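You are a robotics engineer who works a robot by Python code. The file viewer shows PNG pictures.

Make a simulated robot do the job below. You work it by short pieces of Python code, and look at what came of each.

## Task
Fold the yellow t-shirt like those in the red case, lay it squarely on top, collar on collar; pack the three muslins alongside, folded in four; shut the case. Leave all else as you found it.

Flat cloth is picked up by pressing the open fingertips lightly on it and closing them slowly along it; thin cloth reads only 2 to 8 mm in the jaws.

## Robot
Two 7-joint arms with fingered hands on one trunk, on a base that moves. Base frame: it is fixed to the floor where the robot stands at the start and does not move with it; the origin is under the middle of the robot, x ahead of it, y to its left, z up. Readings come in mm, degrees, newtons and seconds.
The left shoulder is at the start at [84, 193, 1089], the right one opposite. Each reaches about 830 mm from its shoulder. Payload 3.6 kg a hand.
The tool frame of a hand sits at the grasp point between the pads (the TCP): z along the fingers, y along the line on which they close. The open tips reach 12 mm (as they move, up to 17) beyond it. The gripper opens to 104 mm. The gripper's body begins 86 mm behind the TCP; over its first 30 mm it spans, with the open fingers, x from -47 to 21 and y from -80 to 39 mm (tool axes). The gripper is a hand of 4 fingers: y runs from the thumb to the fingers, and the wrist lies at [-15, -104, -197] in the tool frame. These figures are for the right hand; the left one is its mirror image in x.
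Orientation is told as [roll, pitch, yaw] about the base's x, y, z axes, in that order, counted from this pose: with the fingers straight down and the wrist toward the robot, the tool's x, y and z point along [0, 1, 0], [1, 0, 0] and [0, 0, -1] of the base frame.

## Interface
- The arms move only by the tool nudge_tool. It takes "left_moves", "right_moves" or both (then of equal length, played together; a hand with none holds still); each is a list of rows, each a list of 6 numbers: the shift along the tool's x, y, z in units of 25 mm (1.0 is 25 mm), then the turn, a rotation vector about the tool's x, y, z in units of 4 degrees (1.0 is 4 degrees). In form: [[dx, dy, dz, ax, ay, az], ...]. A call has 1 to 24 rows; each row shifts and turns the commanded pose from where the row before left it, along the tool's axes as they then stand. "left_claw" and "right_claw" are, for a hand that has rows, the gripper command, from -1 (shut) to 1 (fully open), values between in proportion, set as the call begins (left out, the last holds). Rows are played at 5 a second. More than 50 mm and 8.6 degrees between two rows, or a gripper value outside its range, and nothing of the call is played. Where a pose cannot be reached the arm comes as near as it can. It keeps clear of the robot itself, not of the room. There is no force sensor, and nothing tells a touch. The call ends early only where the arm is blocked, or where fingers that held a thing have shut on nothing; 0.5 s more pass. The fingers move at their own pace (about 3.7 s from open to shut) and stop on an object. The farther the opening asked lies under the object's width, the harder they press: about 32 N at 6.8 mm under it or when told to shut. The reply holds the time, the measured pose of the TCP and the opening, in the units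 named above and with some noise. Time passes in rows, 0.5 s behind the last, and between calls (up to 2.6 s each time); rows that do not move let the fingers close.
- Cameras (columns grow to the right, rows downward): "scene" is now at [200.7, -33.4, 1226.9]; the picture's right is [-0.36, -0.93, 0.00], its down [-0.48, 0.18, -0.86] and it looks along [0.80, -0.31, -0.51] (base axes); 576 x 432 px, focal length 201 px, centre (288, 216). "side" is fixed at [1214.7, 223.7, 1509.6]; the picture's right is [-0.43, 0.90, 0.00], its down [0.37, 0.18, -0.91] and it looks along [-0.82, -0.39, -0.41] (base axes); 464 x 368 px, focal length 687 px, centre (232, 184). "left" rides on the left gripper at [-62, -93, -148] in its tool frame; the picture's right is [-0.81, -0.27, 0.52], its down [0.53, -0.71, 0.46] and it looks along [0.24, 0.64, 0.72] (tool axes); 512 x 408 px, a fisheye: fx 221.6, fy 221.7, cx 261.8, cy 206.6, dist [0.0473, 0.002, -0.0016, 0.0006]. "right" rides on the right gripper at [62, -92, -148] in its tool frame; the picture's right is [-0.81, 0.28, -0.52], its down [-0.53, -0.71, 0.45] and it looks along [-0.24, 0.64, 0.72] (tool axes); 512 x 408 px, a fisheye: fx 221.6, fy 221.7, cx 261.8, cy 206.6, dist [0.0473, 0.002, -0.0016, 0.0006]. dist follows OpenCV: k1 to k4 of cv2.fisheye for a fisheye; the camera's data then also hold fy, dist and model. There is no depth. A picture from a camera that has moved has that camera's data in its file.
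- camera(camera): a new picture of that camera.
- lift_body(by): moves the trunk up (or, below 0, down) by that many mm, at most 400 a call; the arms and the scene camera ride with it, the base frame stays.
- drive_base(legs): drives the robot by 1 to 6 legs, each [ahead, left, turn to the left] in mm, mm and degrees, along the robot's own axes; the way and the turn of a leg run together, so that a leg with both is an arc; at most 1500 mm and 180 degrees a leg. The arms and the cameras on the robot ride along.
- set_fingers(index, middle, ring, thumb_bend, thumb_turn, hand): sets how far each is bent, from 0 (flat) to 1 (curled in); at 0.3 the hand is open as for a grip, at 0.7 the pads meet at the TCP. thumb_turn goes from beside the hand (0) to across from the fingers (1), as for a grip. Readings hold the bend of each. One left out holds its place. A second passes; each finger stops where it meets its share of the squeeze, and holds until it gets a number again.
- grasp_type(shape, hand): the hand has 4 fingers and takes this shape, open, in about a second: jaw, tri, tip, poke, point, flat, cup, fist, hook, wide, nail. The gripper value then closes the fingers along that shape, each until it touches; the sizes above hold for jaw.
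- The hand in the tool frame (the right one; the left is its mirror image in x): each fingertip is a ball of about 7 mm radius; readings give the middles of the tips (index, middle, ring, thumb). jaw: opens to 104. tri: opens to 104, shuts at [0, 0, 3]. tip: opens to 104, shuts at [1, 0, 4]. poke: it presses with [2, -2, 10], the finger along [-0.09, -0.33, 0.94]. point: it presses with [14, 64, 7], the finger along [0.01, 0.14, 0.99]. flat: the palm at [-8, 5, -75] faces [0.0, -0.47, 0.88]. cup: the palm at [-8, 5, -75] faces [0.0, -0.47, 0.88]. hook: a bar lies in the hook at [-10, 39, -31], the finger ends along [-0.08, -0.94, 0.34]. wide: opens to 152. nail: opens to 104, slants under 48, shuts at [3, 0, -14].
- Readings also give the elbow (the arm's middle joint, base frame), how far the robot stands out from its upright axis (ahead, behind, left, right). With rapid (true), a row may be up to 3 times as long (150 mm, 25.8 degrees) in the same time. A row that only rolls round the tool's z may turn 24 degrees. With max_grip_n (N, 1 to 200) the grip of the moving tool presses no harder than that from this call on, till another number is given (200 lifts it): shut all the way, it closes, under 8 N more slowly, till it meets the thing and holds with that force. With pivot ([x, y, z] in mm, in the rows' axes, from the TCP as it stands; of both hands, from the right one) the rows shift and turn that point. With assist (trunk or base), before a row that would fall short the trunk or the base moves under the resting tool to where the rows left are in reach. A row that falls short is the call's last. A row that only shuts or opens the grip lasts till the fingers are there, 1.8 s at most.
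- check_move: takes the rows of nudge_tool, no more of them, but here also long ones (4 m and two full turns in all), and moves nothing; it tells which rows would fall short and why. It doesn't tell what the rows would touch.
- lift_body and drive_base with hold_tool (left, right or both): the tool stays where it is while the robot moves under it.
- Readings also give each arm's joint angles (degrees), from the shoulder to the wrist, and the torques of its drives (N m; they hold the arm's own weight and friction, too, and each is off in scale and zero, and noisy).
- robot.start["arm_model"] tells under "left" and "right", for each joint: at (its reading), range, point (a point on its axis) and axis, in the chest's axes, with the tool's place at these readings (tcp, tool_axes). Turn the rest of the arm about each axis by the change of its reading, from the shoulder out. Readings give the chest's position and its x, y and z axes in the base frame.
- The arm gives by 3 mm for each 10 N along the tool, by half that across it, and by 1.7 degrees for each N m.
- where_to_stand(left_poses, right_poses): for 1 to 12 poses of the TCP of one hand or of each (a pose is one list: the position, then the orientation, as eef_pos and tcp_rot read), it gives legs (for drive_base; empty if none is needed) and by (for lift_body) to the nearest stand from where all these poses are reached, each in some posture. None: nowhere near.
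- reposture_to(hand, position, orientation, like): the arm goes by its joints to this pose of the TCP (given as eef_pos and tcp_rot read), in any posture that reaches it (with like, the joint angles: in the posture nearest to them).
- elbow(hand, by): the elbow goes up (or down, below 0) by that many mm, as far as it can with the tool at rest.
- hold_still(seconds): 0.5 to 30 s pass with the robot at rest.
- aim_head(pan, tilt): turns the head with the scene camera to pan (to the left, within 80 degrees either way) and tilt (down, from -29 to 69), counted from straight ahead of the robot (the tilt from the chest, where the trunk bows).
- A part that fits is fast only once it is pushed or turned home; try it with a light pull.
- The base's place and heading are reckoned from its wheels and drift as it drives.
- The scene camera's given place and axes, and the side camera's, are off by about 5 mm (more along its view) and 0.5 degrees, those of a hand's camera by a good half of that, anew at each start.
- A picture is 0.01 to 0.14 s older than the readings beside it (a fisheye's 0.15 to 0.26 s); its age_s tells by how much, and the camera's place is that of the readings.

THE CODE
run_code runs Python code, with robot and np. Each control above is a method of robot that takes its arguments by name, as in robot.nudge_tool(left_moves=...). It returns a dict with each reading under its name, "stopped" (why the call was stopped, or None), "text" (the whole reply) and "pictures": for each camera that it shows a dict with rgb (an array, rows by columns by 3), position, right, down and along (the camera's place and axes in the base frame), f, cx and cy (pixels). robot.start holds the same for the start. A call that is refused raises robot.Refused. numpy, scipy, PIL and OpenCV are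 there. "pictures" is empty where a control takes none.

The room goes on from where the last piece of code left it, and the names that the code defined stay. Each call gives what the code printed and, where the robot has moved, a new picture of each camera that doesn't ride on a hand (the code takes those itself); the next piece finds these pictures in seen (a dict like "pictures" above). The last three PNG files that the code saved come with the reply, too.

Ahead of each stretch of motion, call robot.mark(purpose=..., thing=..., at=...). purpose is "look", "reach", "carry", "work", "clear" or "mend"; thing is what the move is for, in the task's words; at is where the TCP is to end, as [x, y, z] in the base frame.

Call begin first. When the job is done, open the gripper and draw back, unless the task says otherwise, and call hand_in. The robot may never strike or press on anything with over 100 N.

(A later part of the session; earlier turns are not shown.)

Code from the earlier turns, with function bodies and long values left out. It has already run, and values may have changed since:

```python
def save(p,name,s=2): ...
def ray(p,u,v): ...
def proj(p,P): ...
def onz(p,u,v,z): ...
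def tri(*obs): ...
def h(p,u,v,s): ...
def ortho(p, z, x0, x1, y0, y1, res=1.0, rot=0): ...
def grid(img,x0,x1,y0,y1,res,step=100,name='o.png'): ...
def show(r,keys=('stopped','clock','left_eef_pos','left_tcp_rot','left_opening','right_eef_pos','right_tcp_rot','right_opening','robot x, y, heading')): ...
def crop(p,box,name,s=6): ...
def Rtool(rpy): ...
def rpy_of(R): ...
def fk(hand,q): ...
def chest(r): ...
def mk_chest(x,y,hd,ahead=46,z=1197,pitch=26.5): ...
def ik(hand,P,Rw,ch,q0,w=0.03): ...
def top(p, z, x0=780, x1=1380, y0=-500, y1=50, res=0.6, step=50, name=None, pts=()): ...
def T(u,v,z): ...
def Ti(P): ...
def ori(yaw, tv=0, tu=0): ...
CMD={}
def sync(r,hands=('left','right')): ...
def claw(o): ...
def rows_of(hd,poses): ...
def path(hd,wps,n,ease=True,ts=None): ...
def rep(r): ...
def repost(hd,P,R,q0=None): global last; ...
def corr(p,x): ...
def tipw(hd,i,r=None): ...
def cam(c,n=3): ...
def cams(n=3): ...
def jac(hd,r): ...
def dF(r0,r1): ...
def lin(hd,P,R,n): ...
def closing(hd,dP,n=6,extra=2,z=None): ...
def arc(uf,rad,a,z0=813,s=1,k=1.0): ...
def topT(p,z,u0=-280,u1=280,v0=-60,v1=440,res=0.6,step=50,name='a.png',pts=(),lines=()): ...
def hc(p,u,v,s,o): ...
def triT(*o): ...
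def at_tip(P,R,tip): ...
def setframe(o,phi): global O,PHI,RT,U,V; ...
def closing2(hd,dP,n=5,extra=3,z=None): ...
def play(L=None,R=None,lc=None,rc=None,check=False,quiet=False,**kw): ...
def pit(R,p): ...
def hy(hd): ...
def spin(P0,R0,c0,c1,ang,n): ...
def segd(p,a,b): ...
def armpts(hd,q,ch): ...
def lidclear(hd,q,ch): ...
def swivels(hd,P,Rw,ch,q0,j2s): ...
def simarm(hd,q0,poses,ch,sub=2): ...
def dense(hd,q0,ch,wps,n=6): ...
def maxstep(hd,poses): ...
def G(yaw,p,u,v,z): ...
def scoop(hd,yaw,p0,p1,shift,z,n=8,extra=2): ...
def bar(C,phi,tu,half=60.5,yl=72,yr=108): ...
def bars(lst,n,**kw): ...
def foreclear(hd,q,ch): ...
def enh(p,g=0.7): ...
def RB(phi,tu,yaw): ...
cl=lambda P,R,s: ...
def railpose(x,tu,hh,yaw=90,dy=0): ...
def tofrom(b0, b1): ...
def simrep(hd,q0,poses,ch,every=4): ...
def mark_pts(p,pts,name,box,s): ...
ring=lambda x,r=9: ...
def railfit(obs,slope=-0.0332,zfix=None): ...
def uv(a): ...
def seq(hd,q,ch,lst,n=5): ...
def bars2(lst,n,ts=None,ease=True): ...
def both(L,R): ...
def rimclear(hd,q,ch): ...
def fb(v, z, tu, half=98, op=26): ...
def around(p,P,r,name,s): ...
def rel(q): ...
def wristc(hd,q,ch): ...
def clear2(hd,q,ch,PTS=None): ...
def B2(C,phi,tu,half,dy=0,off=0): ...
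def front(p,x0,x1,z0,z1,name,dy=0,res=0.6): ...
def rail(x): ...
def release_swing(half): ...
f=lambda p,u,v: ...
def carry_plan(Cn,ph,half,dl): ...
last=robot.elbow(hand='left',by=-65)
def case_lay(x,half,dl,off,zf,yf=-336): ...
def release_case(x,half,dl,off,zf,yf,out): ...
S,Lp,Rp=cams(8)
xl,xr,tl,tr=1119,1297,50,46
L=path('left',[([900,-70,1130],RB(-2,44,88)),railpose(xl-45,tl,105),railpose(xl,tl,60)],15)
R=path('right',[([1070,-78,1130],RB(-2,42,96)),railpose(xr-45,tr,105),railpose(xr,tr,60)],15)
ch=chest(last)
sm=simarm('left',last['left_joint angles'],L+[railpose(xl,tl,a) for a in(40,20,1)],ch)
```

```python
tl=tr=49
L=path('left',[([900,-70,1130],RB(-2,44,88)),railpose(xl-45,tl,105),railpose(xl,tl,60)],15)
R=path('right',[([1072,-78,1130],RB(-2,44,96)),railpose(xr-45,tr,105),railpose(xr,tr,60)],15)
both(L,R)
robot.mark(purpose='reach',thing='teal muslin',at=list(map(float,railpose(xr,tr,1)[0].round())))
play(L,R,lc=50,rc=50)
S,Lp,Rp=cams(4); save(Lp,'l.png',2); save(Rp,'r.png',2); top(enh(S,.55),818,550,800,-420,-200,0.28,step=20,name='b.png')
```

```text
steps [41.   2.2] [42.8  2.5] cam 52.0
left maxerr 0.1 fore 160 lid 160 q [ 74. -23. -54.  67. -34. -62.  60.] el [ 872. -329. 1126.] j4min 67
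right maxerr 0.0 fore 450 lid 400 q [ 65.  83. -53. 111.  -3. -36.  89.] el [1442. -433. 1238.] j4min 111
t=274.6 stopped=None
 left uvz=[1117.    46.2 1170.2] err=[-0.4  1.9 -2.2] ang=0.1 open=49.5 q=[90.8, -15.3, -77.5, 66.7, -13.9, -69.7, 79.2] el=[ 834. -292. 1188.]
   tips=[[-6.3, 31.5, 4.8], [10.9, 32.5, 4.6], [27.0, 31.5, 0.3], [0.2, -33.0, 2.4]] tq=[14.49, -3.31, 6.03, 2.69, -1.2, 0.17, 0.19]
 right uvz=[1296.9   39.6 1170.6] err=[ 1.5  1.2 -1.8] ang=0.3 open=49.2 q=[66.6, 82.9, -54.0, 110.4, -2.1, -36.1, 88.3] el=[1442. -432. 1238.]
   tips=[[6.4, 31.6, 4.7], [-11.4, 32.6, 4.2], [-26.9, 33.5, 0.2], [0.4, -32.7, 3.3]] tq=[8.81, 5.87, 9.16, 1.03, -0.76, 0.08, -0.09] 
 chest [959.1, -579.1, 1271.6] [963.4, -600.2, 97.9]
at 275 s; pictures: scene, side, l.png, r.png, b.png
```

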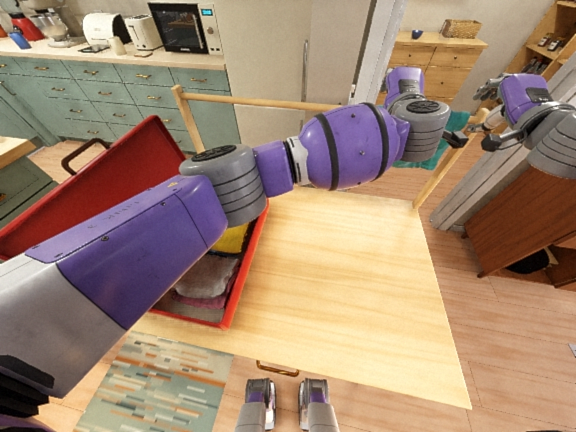

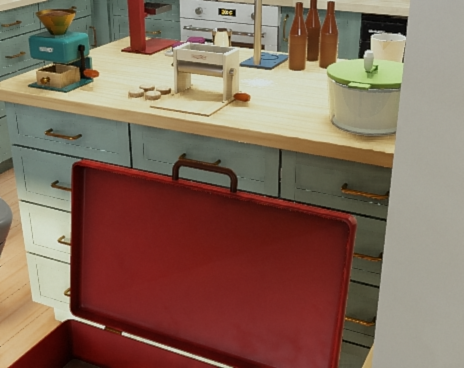

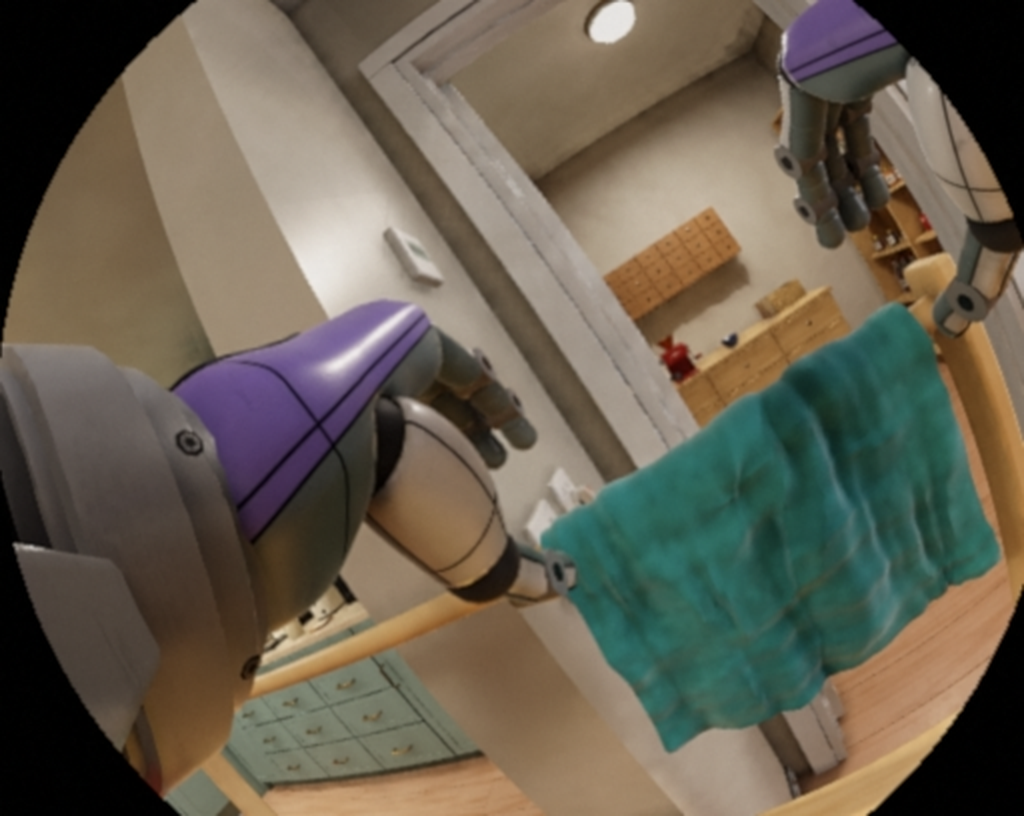

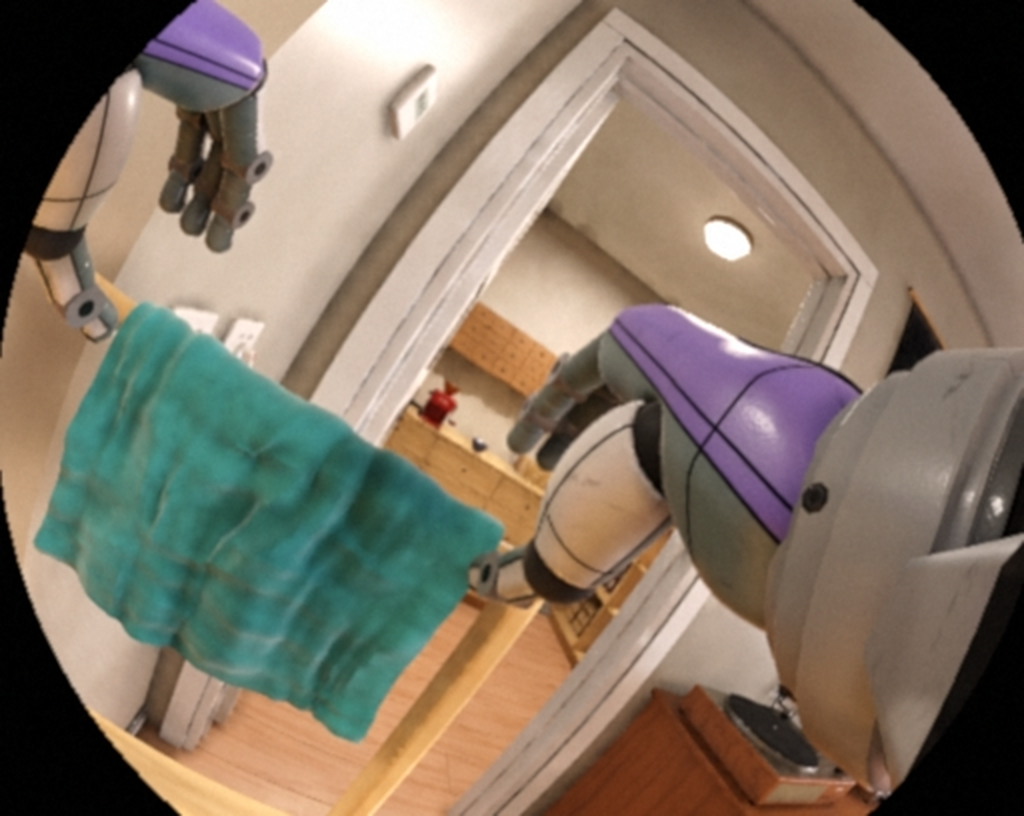

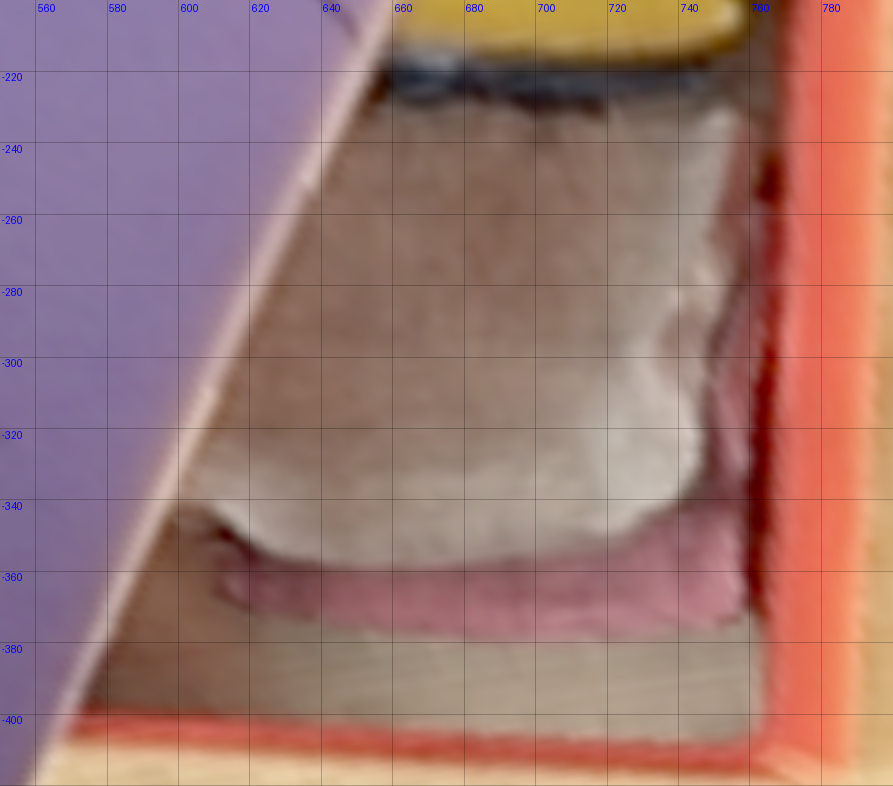

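```python
print('front L',tri(h(Lp,669,753,2),h(Rp,33,543,2)),'front R',tri(h(Lp,1001,562,2),h(Rp,360,742,2)))
print('top L',tri(h(Lp,541,538,2),h(Rp,141,302,2)),'top R',tri(h(Lp,898,303,2),h(Rp,503,527,2)))
pts=ring(1000)+ring(1040)+ring(1080)+ring(1339)
mark_pts(Lp,pts,'a.png',(130,110,512,400),3); mark_pts(Rp,pts,'b.png',(10,110,310,400),4)
```

```text
front L (array([1098.6,   53.2, 1006.1]), [1.2, 1.2]) front R (array([1309.6,   59.9,  989.7]), [1.7, 1.6])
top L (array([1105.3,   65.8, 1147.9]), [1.8, 1.8]) top R (array([1311.2,   71.6, 1147. ]), [2.1, 2.0])
at 275 s; pictures: a.png, b.png
```

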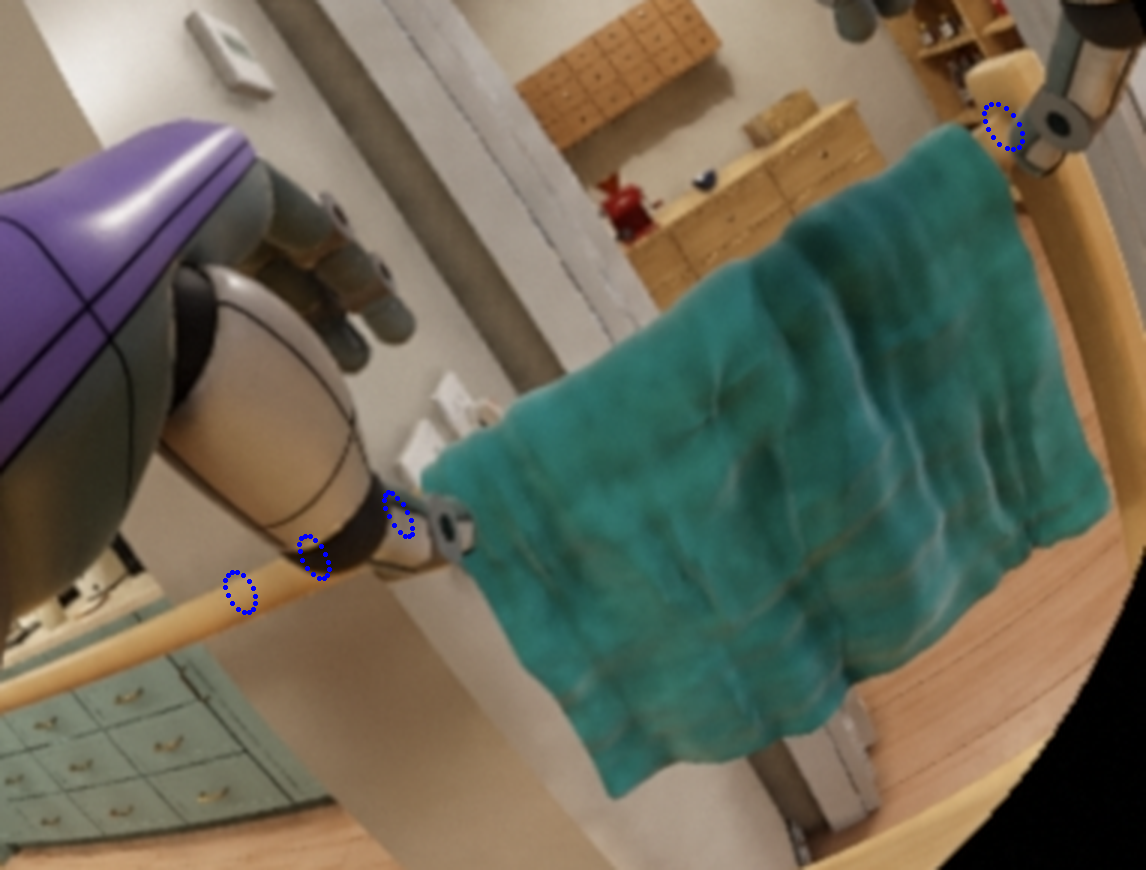

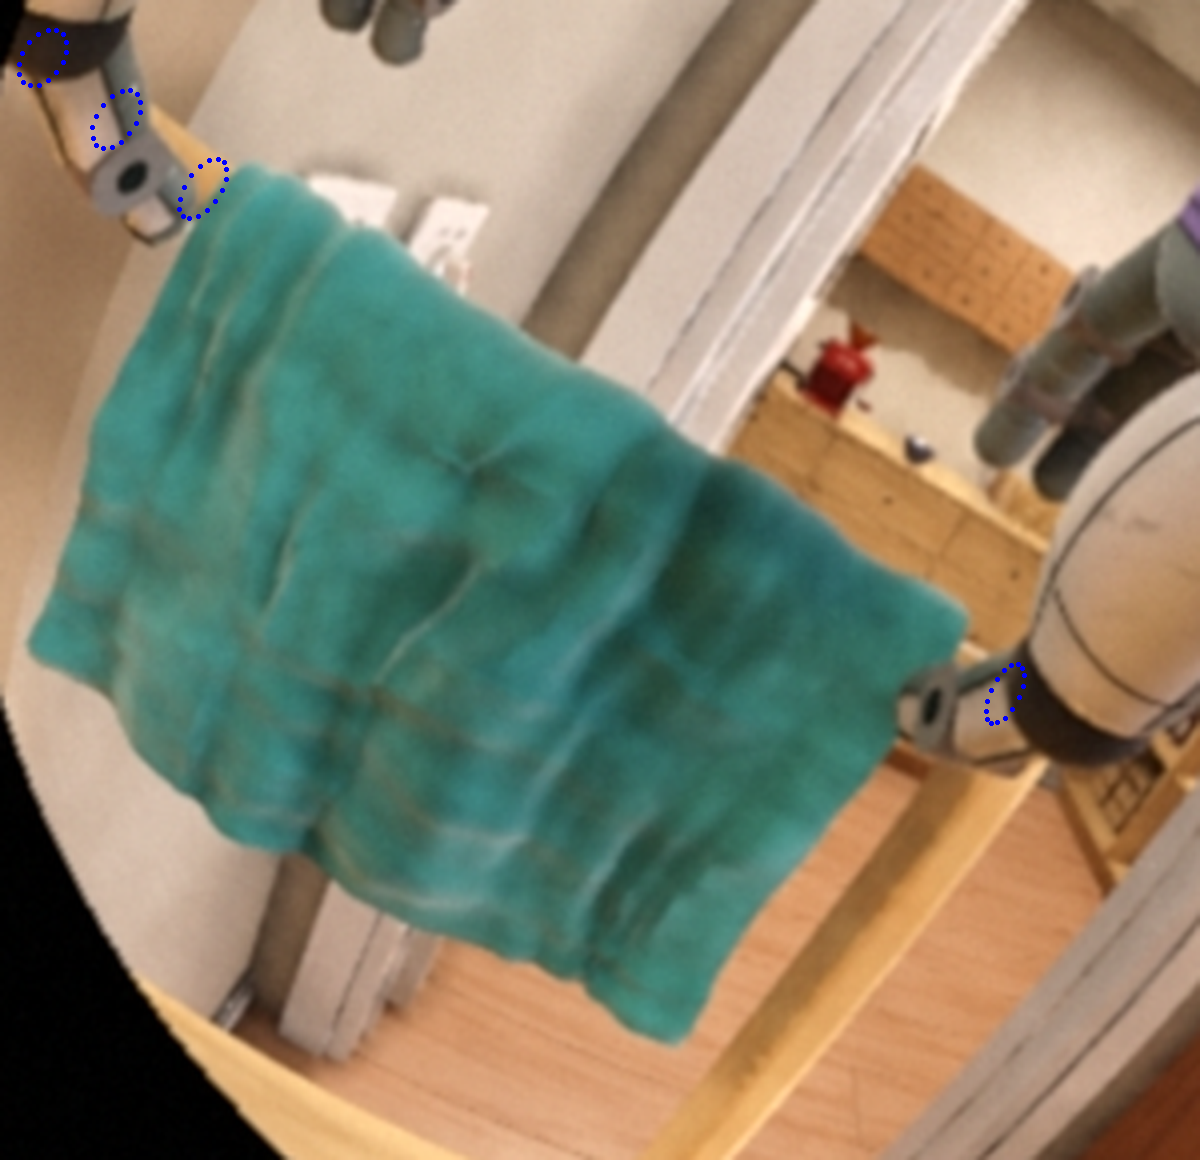

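```python
xl,xr,tl,tr=1119,1297,50,46
up=lambda w:(w[0]+[0,-1,1.5],w[1])
L=path('left',[up(railpose(xl,tl,32)),up(railpose(xl,tl,1))],6); R=path('right',[up(railpose(xr,tr,32)),up(railpose(xr,tr,1))],6)
both(L,R); play(L,R,quiet=True); rep(last)
Lp=cam('left',2); save(Lp,'a.png',2)
hs=[1,1,1,1,1,2,4.5,7.5,10,12.5,14.5,16.5,18,20,20]
robot.mark(purpose='work',thing='teal muslin',at=list(map(float,railpose(xr,tr,20)[0].round())))
play([up(railpose(xl,tl,a)) for a in hs],[up(railpose(xr,tr,a)) for a in hs],lc=0,rc=0,max_grip_n=8)
S,Lp,Rp=cams(2); save(Lp,'l.png',2); save(Rp,'r.png',2)
```

```text
steps [11.7  0.4] [11.7  1.1] cam 54.0
left maxerr 0.1 fore 332 lid 332 q [ 90. -21. -80.  49. -19. -58.  87.] el [ 863. -300. 1187.] j4min 49
right maxerr 0.1 fore 687 lid 687 q [ 68.  74. -55.  99.   1. -32.  82.] el [1424. -397. 1210.] j4min 99
t=276.2 stopped=None
 left uvz=[1118.4   88.9 1133.8] err=[-0.5  1.1 -1.3] ang=0.2 open=49.5 q=[93.8, -20.4, -86.8, 47.9, -12.8, -58.3, 91.1] el=[ 861. -296. 1201.]
   tips=[[-6.3, 31.5, 4.8], [10.9, 32.5, 4.6], [27.0, 31.5, 0.3], [0.2, -33.0, 2.4]] tq=[14.78, -2.52, 4.54, 2.13, -1.08, 0.07, 0.31]
 right uvz=[1297.7   83.3 1134.2] err=[ 0.8  1.2 -1.1] ang=0.3 open=49.2 q=[68.7, 73.6, -55.5, 98.2, 1.0, -32.0, 80.8] el=[1423. -396. 1209.]
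   tips=[[6.4, 31.6, 4.7], [-11.4, 32.6, 4.2], [-26.9, 33.5, 0.2], [0.4, -32.7, 3.3]] tq=[9.79, 5.52, 9.16, 1.22, -0.8, 0.33, -0.01] 
 chest [958.9, -579.1, 1271.5] [963.4, -600.2, 97.9]
t=281.3 stopped=None
 left uvz=[1117.6   75.  1146. ] err=[-0.8  1.8 -1.3] ang=0.2 open=3.6 q=[94.1, -17.9, -85.7, 55.1, -11.9, -62.8, 88.7] el=[ 848. -292. 1202.]
   tips=[[-6.2, 7.1, 4.2], [11.4, 8.3, 3.9], [28.6, 5.7, -1.1], [0.9, -7.0, 2.1]] tq=[15.54, -2.76, 5.57, 1.77, -1.09, 0.13, 0.23]
 right uvz=[1297.7   69.9 1148. ] err=[ 1.3  1.5 -0.5] ang=0.3 open=2.0 q=[68.8, 76.5, -55.0, 102.1, 3.1, -33.6, 80.3] el=[1429. -406. 1219.]
   tips=[[6.6, 7.1, 4.1], [-10.9, 7.0, 4.1], [-26.3, 7.1, 0.3], [-0.2, -6.8, 2.0]] tq=[9.25, 4.74, 9.0, 0.97, -0.77, 0.26, -0.03] 
 chest [958.8, -579.2, 1271.5] [963.4, -600.2, 97.9]
at 281 s; pictures: scene, side, a.png, l.png, r.png
```

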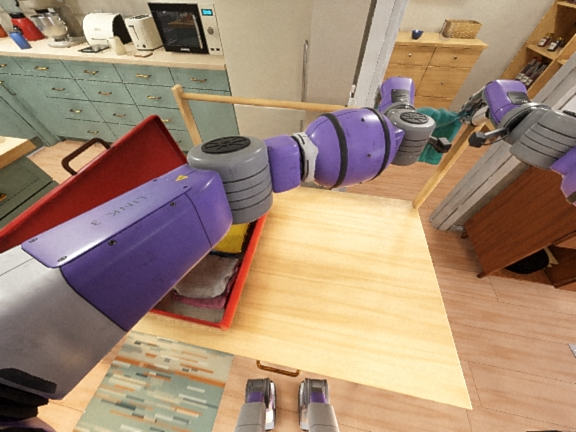

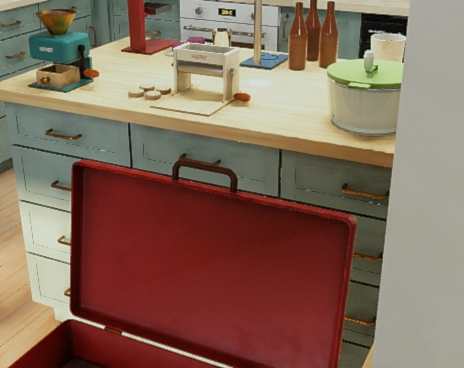

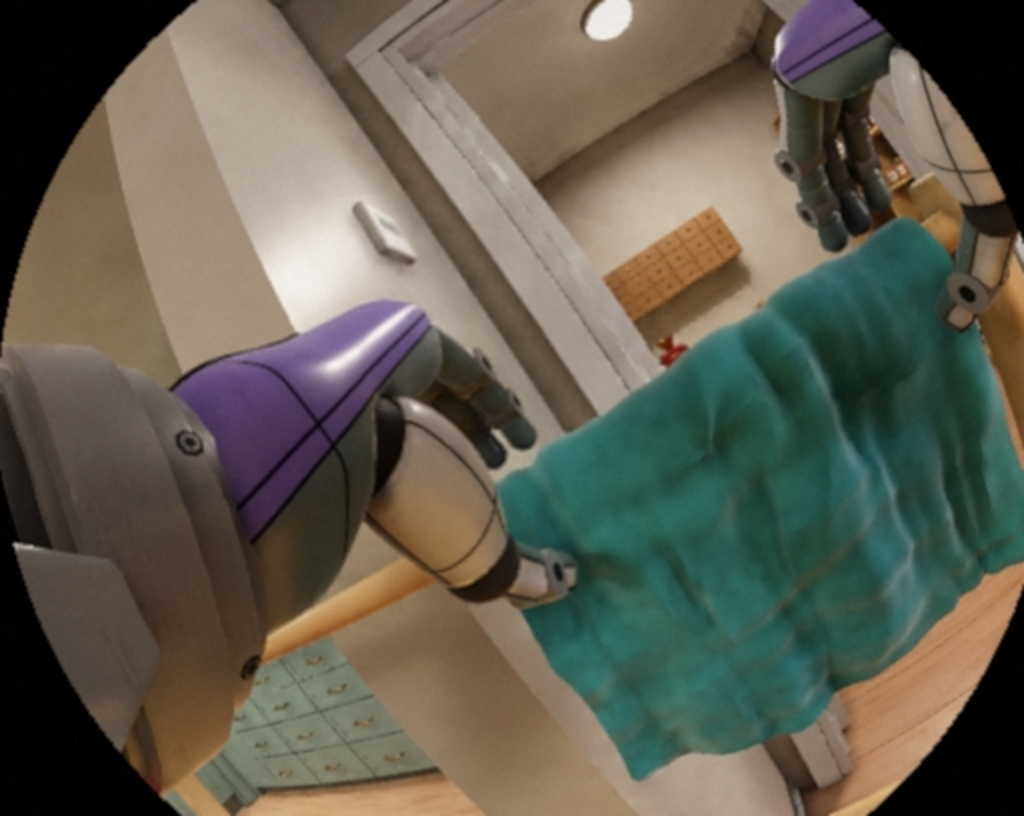

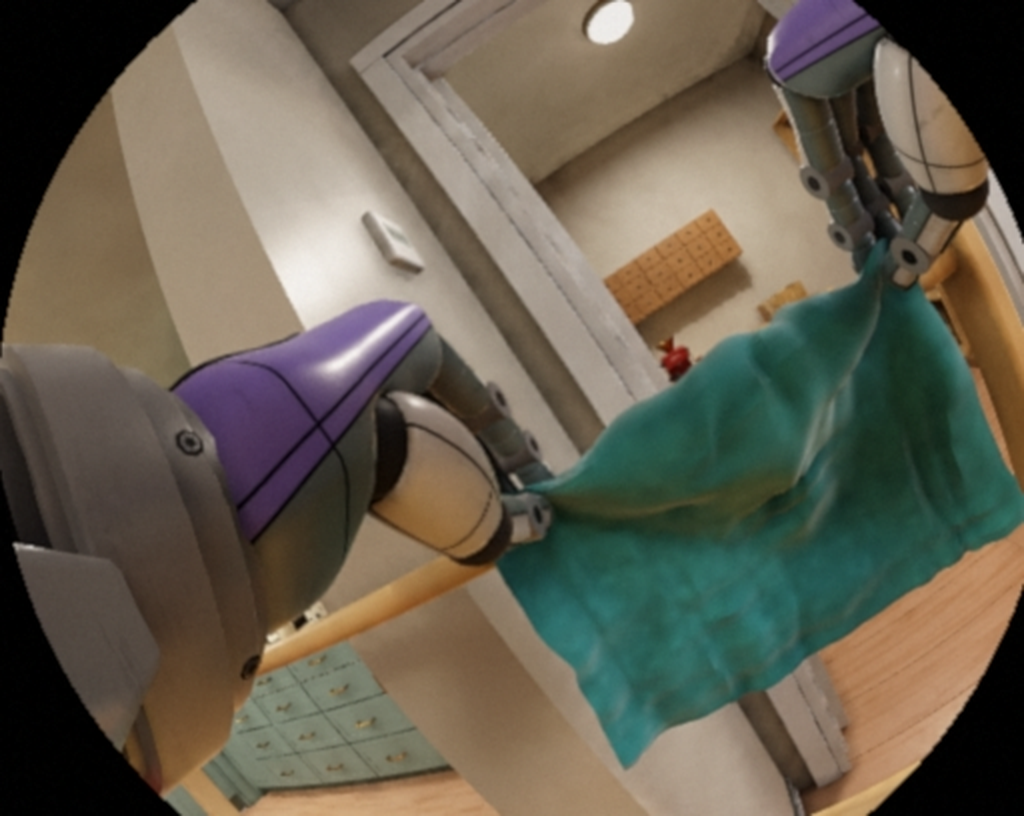

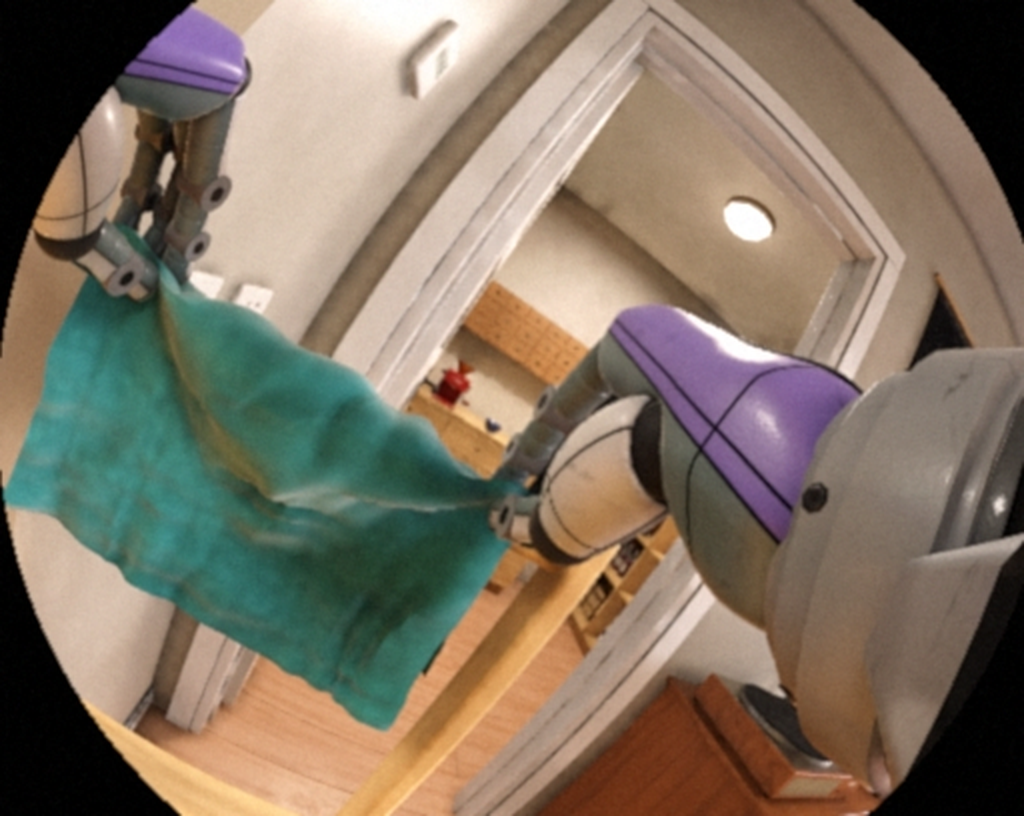

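```python
al=40
L,R=bars2([([1206,50,1180],-2,48,90),([1185,-15,1225],0,46,94),([1100,-75,1190],12,44,97),([1000,-88,1085],31,39,99),([958,-80,1005],al,33,99)],21)
both(L,R)
t=robot.check_move(left_moves=rows_of('left',L),right_moves=rows_of('right',R))['text']; print(t[:300])
if t.startswith('every row'):
    robot.mark(purpose='carry',thing='teal muslin',at=list(map(float,R[-1][0].round())))
    play([CMD['left']]+L,[CMD['right']]+R,max_grip_n=12)
    S,Lp,Rp=cams(3); save(Lp,'l.png',2); save(Rp,'r.png',2)
```

```text
steps [34.   3.8] [30.1  3.8] cam 55.0
left maxerr 0.1 fore 238 lid 238 q [  47.    2.  -63.  109.  -48. -114.   67.] el [ 757. -421. 1000.] j4min 59
right maxerr 0.0 fore 664 lid 487 q [ 74.  61. -76. 106.  19. -16.  55.] el [1381. -346. 1174.] j4min 105
every row is in reach
left fingertips at the last pose, as now bent (base frame): [[881.0, -133.0, 1004.0], [867.0, -143.0, 1005.0], [857.0, -157.0, 1008.0], [883.0, -147.0, 998.0]]
right fingertips at the last pose, as now bent (base frame): [[1026.0, -12.0, 1004.0], [1038.0, -2.0, 1004.0], [1052.0
t=286.8 stopped=None
 left uvz=[ 881.5 -142.  1004. ] err=[-0.7  1.6 -1. ] ang=0.3 open=2.0 q=[112.7, -3.0, -124.7, 108.4, 45.5, -115.4, 147.2] el=[ 761. -275. 1279.]
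   tips=[[-5.3, 6.0, 5.3], [11.9, 8.3, 2.6], [28.6, 5.7, -1.1], [1.1, -6.8, 1.9]] tq=[12.75, 1.13, 4.6, 0.15, -0.48, -0.91, 0.23]
 right uvz=[1034.7  -14.9 1004.2] err=[ 0.9  1.5 -0.8] ang=0.2 open=0.3 q=[73.6, 60.4, -75.5, 105.9, 19.5, -16.4, 54.1] el=[1380. -346. 1173.]
   tips=[[6.6, 7.1, 4.1], [-9.9, 5.0, 3.4], [-27.3, 4.4, -1.0], [-0.2, -6.8, 2.0]] tq=[11.62, 3.41, 8.53, 2.03, -0.3, 0.32, -0.15] 
 chest [959.1, -579.5, 1271.7] [963.4, -600.2, 97.9]
at 287 s; pictures: scene, side, l.png, r.png
```

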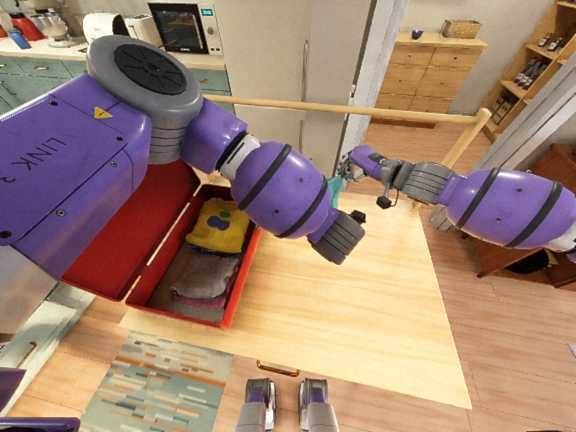

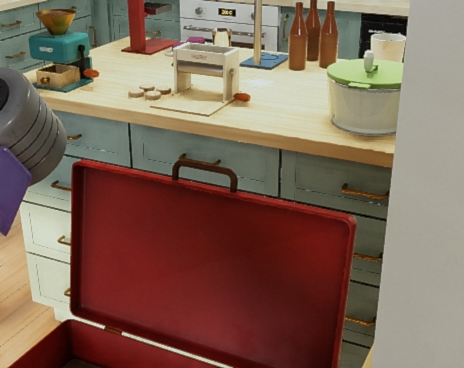

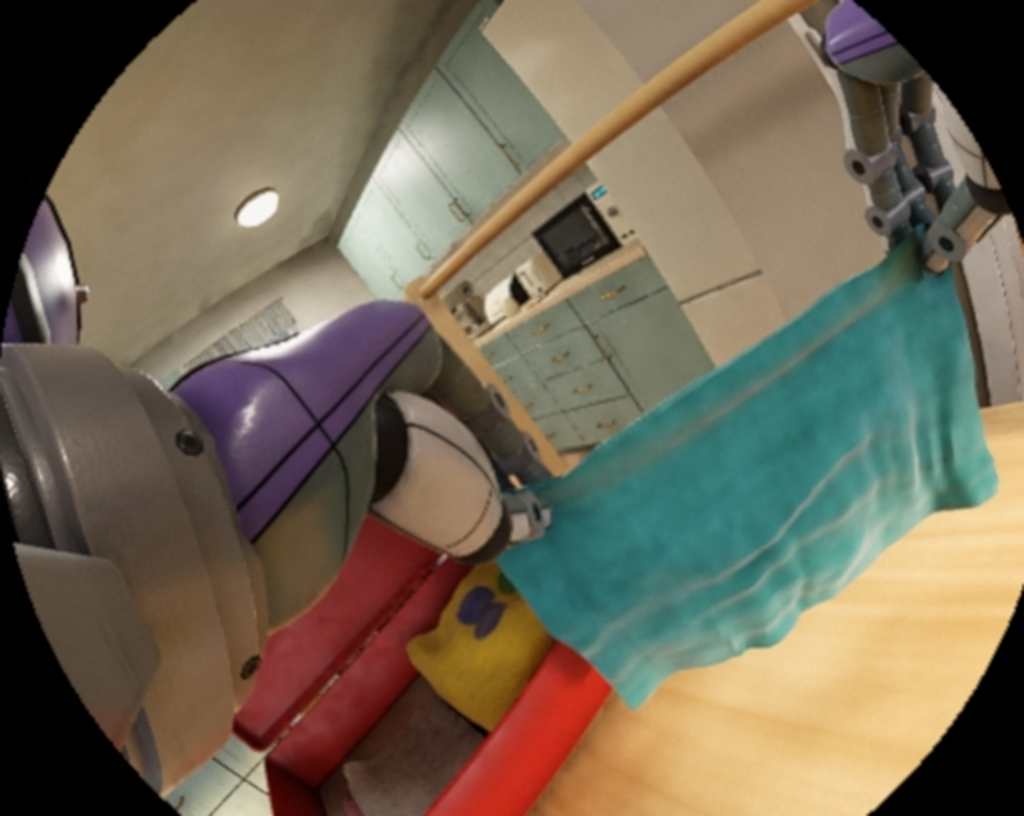

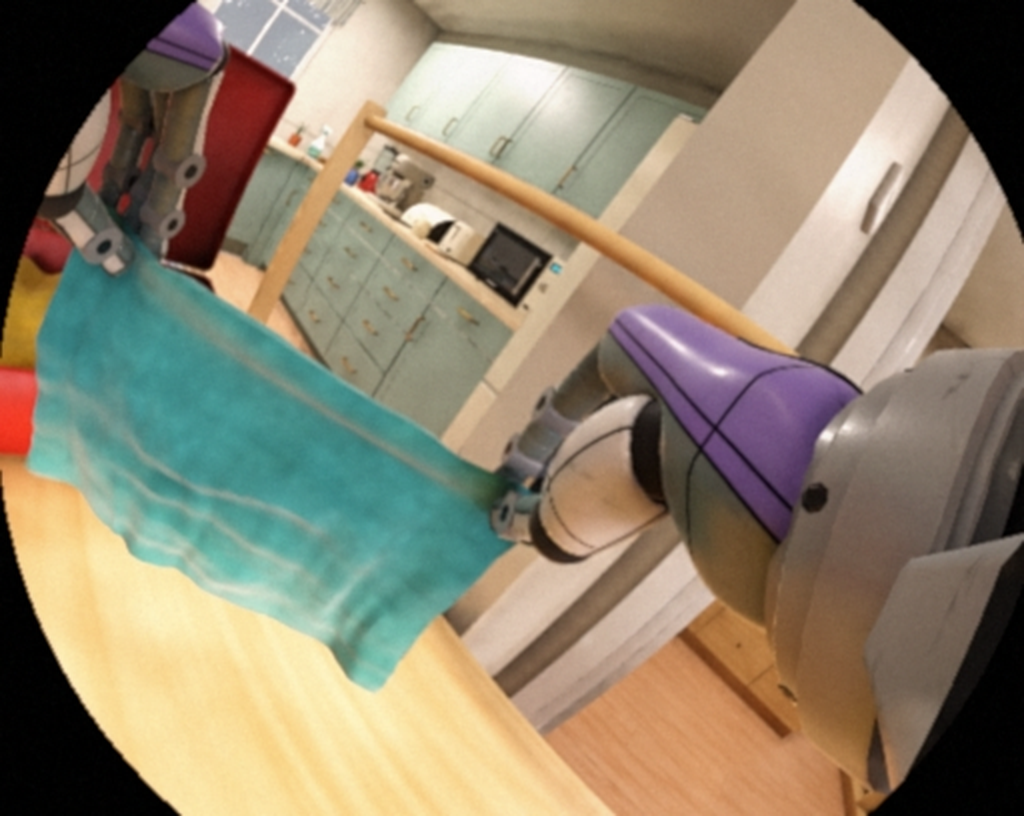

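```python
C0=(CMD['left'][0]+CMD['right'][0])/2; d=uv(al+90); o=C0*[1,1,0]
for q in(tri(h(Lp,634,711,2),h(Rp,26,470,2)),tri(h(Lp,995,497,2),h(Rp,374,691,2)),tri(h(Lp,770,648,2),h(Rp,133,553,2))): print(q[1],'along',round((q[0]-C0)@uv(al)),'ahead',round((q[0]-C0)@d),'down',round(C0[2]-q[0][2]))
L,R=bars2([(o+d*12+[0,0,955],al,32,100),(o-d*14+[0,0,932],al,30,100),(o-d*58+[0,0,906],al,28,100),(o-d*104+[0,0,860],al,26,100),(o-d*146+[0,0,822],al,24,100)],15)
both(L,R); print(robot.check_move(left_moves=rows_of('left',L),right_moves=rows_of('right',R))['text'][:300])
for s in swivels('left',*CMD['left'],chest(last),np.array(last['left_joint angles']),[-3,0,3,6,9]): print(s)
```

```text
[0.1, 0.1] along -126 ahead -16 down 141
[1.6, 1.6] along 105 ahead -11 down 149
[1.0, 1.0] along -45 ahead -13 down 143
steps [21.7  1.1] [21.7  1.1] cam 75.0
left maxerr 0.2 fore 296 lid 296 q [  83.  -20. -134.   87.   42. -114.  159.] el [ 856. -321. 1130.] j4min 87
right maxerr 0.2 fore 644 lid 469 q [ 27.  63. -49. 101.  -4.  -3.  58.] el [1405. -450. 1108.] j4min 98
every row is in reach
left fingertips at the last pose, as now bent (base frame): [[973.0, -245.0, 819.0], [960.0, -256.0, 822.0], [949.0, -269.0, 824.0], [976.0, -259.0, 817.0]]
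right fingertips at the last pose, as now bent (base frame): [[1119.0, -124.0, 820.0], [1133.0, -115.0, 821.0], [1148.0, 
(array([ 113.,   -3., -125.,  109.,   46., -115.,  148.]), np.float64(0.0), array([ 762., -275., 1282.]), 310)
(array([ 113.,   -3., -125.,  109.,   46., -115.,  148.]), np.float64(0.4), array([ 762., -275., 1282.]), 309)
(array([ 113.,   -3., -125.,  109.,   46., -115.,  148.]), np.float64(0.7), array([ 761., -275., 1282.]), 309)
(array([ 113.,   -3., -125.,  109.,   46., -115.,  147.]), np.float64(1.0), array([ 760., -275., 1281.]), 308)
(array([ 113.,   -2., -124.,  109.,   46., -115.,  147.]), np.float64(1.4), array([ 759., -275., 1281.]), 307)
at 288 s; pictures: scene, side
```

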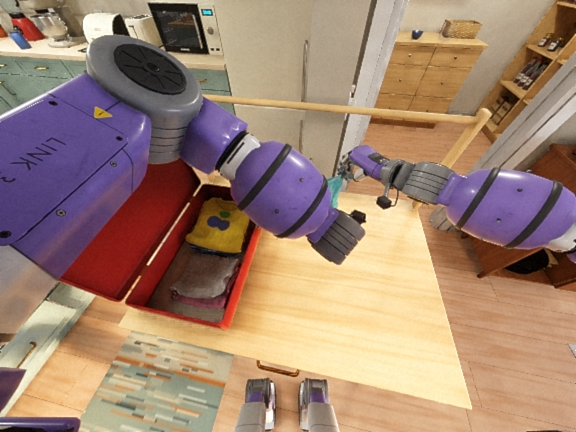

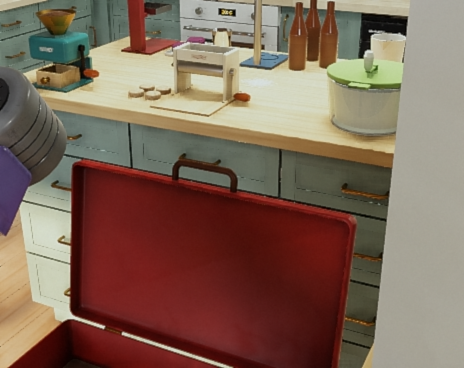

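```python
L,R=bars2([(o+d*12+[0,0,960],al,33,100),(o-d*16+[0,0,937],al,32,100),(o-d*60+[0,0,910],al,30,100),(o-d*106+[0,0,862],al,28,100),(o-d*148+[0,0,823],al,26,100)],15)
both(L,R)
robot.mark(purpose='work',thing='teal muslin',at=list(map(float,R[-1][0].round())))
play(L,R)
Cn=(CMD['left'][0]+CMD['right'][0])/2; setframe(Cn[:2],al)
S,Lp,Rp=cams(4)
topT(S,805,-170,170,-60,200,0.4,20,'a.png'); save(Lp,'l.png',2); save(Rp,'r.png',2)
L,R=release_swing(100); both(L,R)
print(robot.check_move(left_moves=rows_of('left',L),right_moves=rows_of('right',R))['text'][:600])
```

```text
steps [21.6  0.8] [21.6  0.8] cam 75.0
left maxerr 0.2 fore 299 lid 299 q [  84.  -23. -137.   86.   45. -114.  161.] el [ 869. -323. 1134.] j4min 86
right maxerr 0.2 fore 647 lid 471 q [ 22.  61. -44. 100.  -6.  -1.  57.] el [1403. -461. 1100.] j4min 99
t=291.2 stopped=None
 left uvz=[ 975.7 -255.5  822.9] err=[-0.8  2.2 -0.1] ang=0.5 open=2.0 q=[81.9, -21.7, -135.7, 85.2, 41.7, -114.9, 158.8] el=[ 864. -325. 1127.]
   tips=[[-5.3, 6.0, 5.3], [11.9, 8.3, 2.6], [28.6, 5.7, -1.1], [1.1, -6.8, 1.9]] tq=[8.25, -4.0, 4.11, 1.27, -0.18, -0.86, 0.16]
 right uvz=[1130.3 -128.1  821.9] err=[ 0.6  1.  -1.1] ang=0.3 open=0.3 q=[22.5, 61.0, -44.1, 99.6, -4.1, -0.5, 55.2] el=[1402. -460. 1100.]
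   tips=[[6.6, 7.1, 4.1], [-9.9, 5.0, 3.4], [-27.3, 4.4, -1.0], [0.4, -7.3, 2.0]] tq=[7.19, 7.49, 6.82, 3.65, 0.1, 0.22, -0.08] 
 chest [958.9, -579.5, 1272.2] [963.4, -600.2, 97.9]
steps [22.9  8.4] [17.5  5.1] cam 73.0
left maxerr 0.0 fore 291 lid 291 q [ 118.    1. -142.   98.   24.  -25.   98.] el [ 732. -278. 1300.] j4min 86
right maxerr 0.0 fore 604 lid 567 q [ 54.  57. -70. 125.  13. -80.  92.] el [1374. -377. 1117.] j4min 100
every row is in reach
left fingertips at the last pose, as now bent (base frame): [[983.0, -138.0, 872.0], [973.0, -126.0, 875.0], [960.0, -116.0, 880.0], [970.0, -143.0, 875.0]]
right fingertips at the last pose, as now bent (base frame): [[1103.0, -145.0, 874.0], [1118.0, -151.0, 874.0], [1135.0, -156.0, 877.0], [1105.0, -160.0, 875.0]]
at 291 s; pictures: scene, side, a.png, l.png, r.png
```

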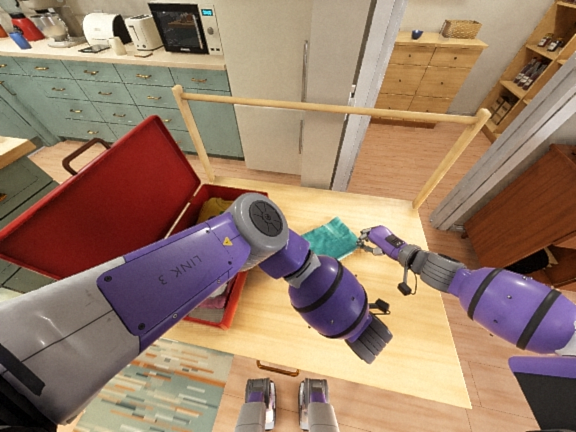

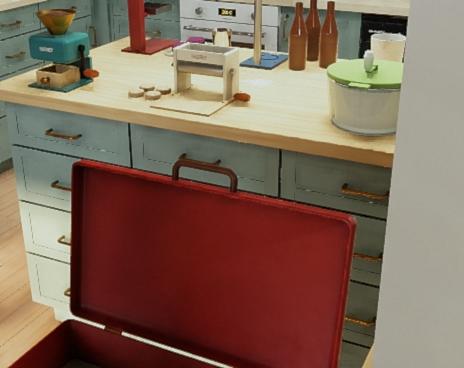

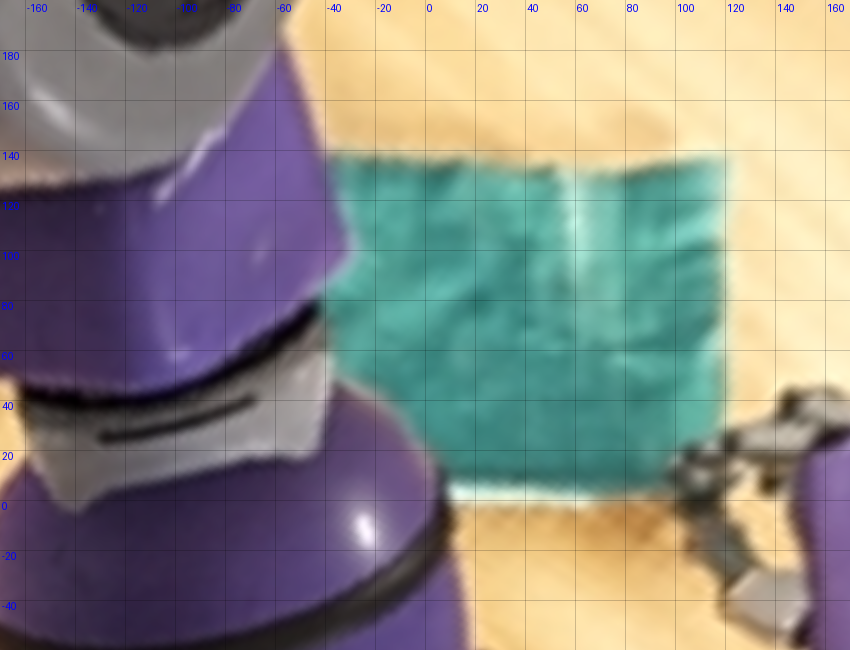

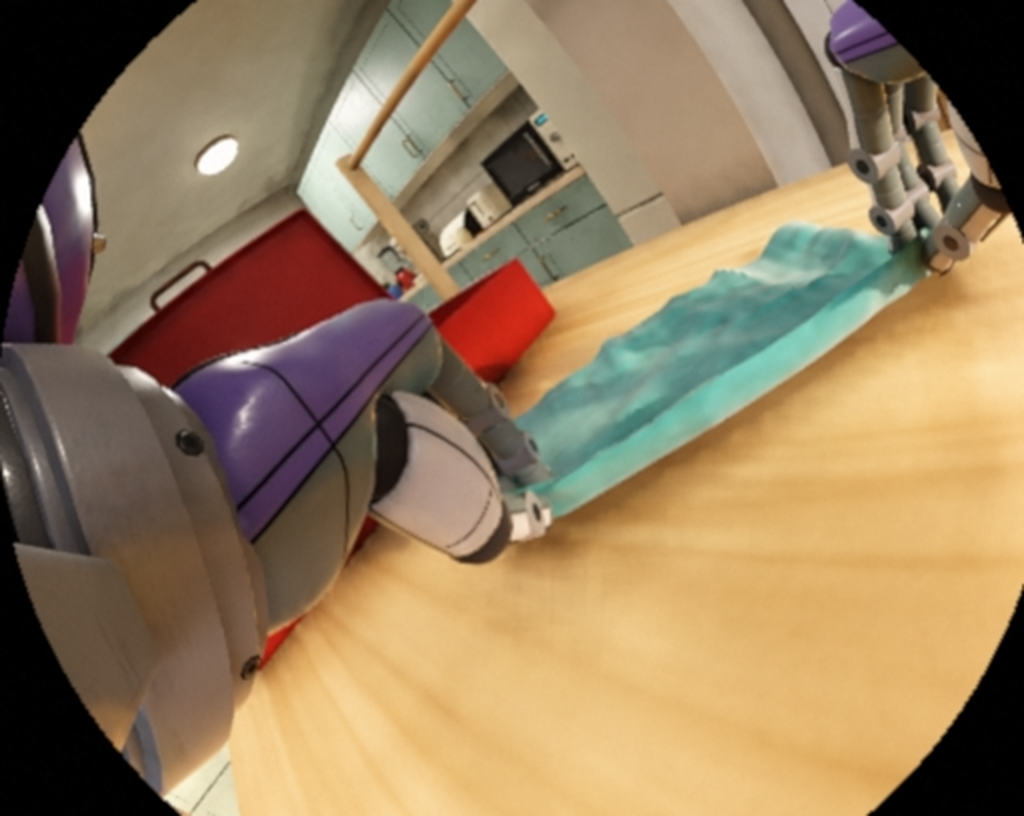

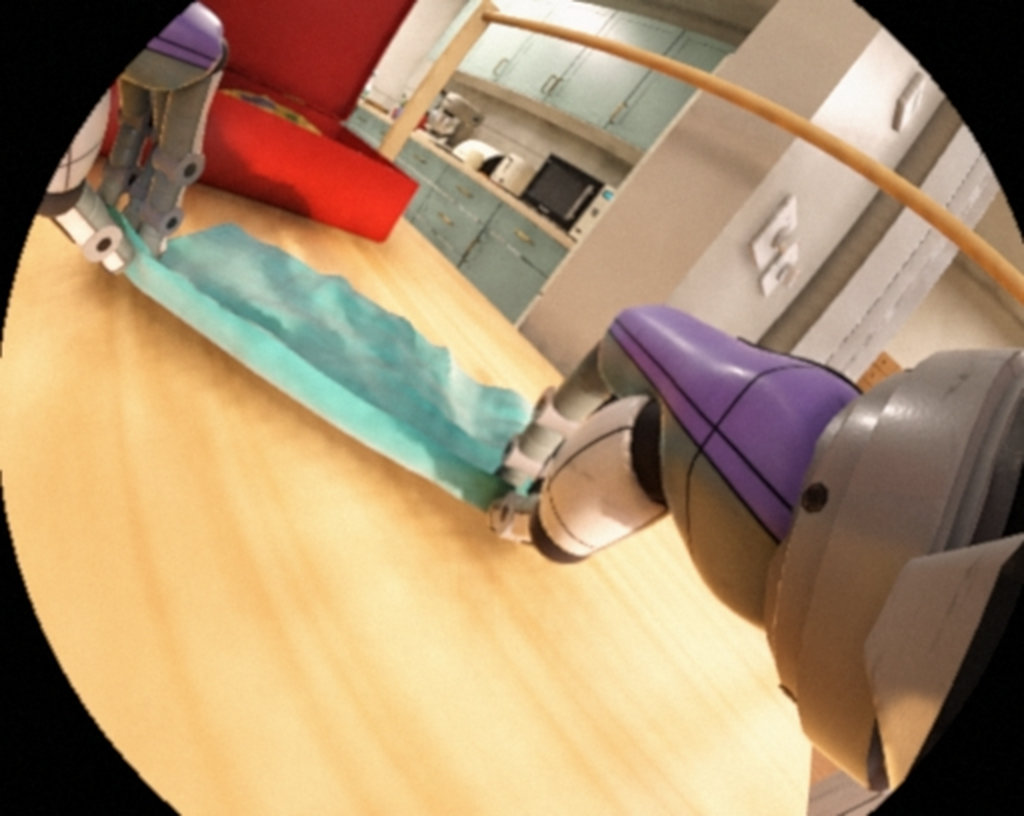

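```python
robot.mark(purpose='clear',thing='teal muslin',at=list(map(float,R[-1][0].round())))
play(L,R,lc=26,rc=26)
S,Lp,Rp=cams(4)
topT(S,805,-170,170,-80,200,0.4,20,'a.png'); topT(Lp,805,-170,170,-80,200,0.4,20,'b.png'); topT(Rp,805,-170,170,-80,200,0.4,20,'c.png')
```

```text
t=296.7 stopped=None
 left uvz=[-25.   92.1 876.9] err=[ 0.   2.1 -1.1] ang=0.3 open=26.7 q=[103.2, 14.3, -121.7, 97.3, 38.2, -35.5, 62.2] el=[-357.  171. 1229.]
   tips=[[-6.1, 20.2, 4.4], [10.3, 20.0, 4.1], [27.7, 20.1, 0.3], [0.5, -20.9, 2.6]] tq=[14.19, -0.77, 6.65, 0.74, -0.56, 0.23, 0.3]
 right uvz=[ 67.2  -4.8 877.1] err=[ 1.2  0.2 -0.9] ang=0.2 open=25.7 q=[55.8, 57.3, -72.4, 124.5, 13.2, -79.3, 93.0] el=[ 130. -344. 1121.]
   tips=[[6.0, 19.8, 3.7], [-11.3, 21.3, 3.9], [-26.8, 21.2, -0.5], [-0.1, -21.1, 2.5]] tq=[8.54, 3.0, 6.3, 4.16, -0.93, 0.25, -0.1] 
 chest [958.7, -579.4, 1271.9] [963.4, -600.2, 97.9]
at 297 s; pictures: scene, side, a.png, b.png, c.png
```

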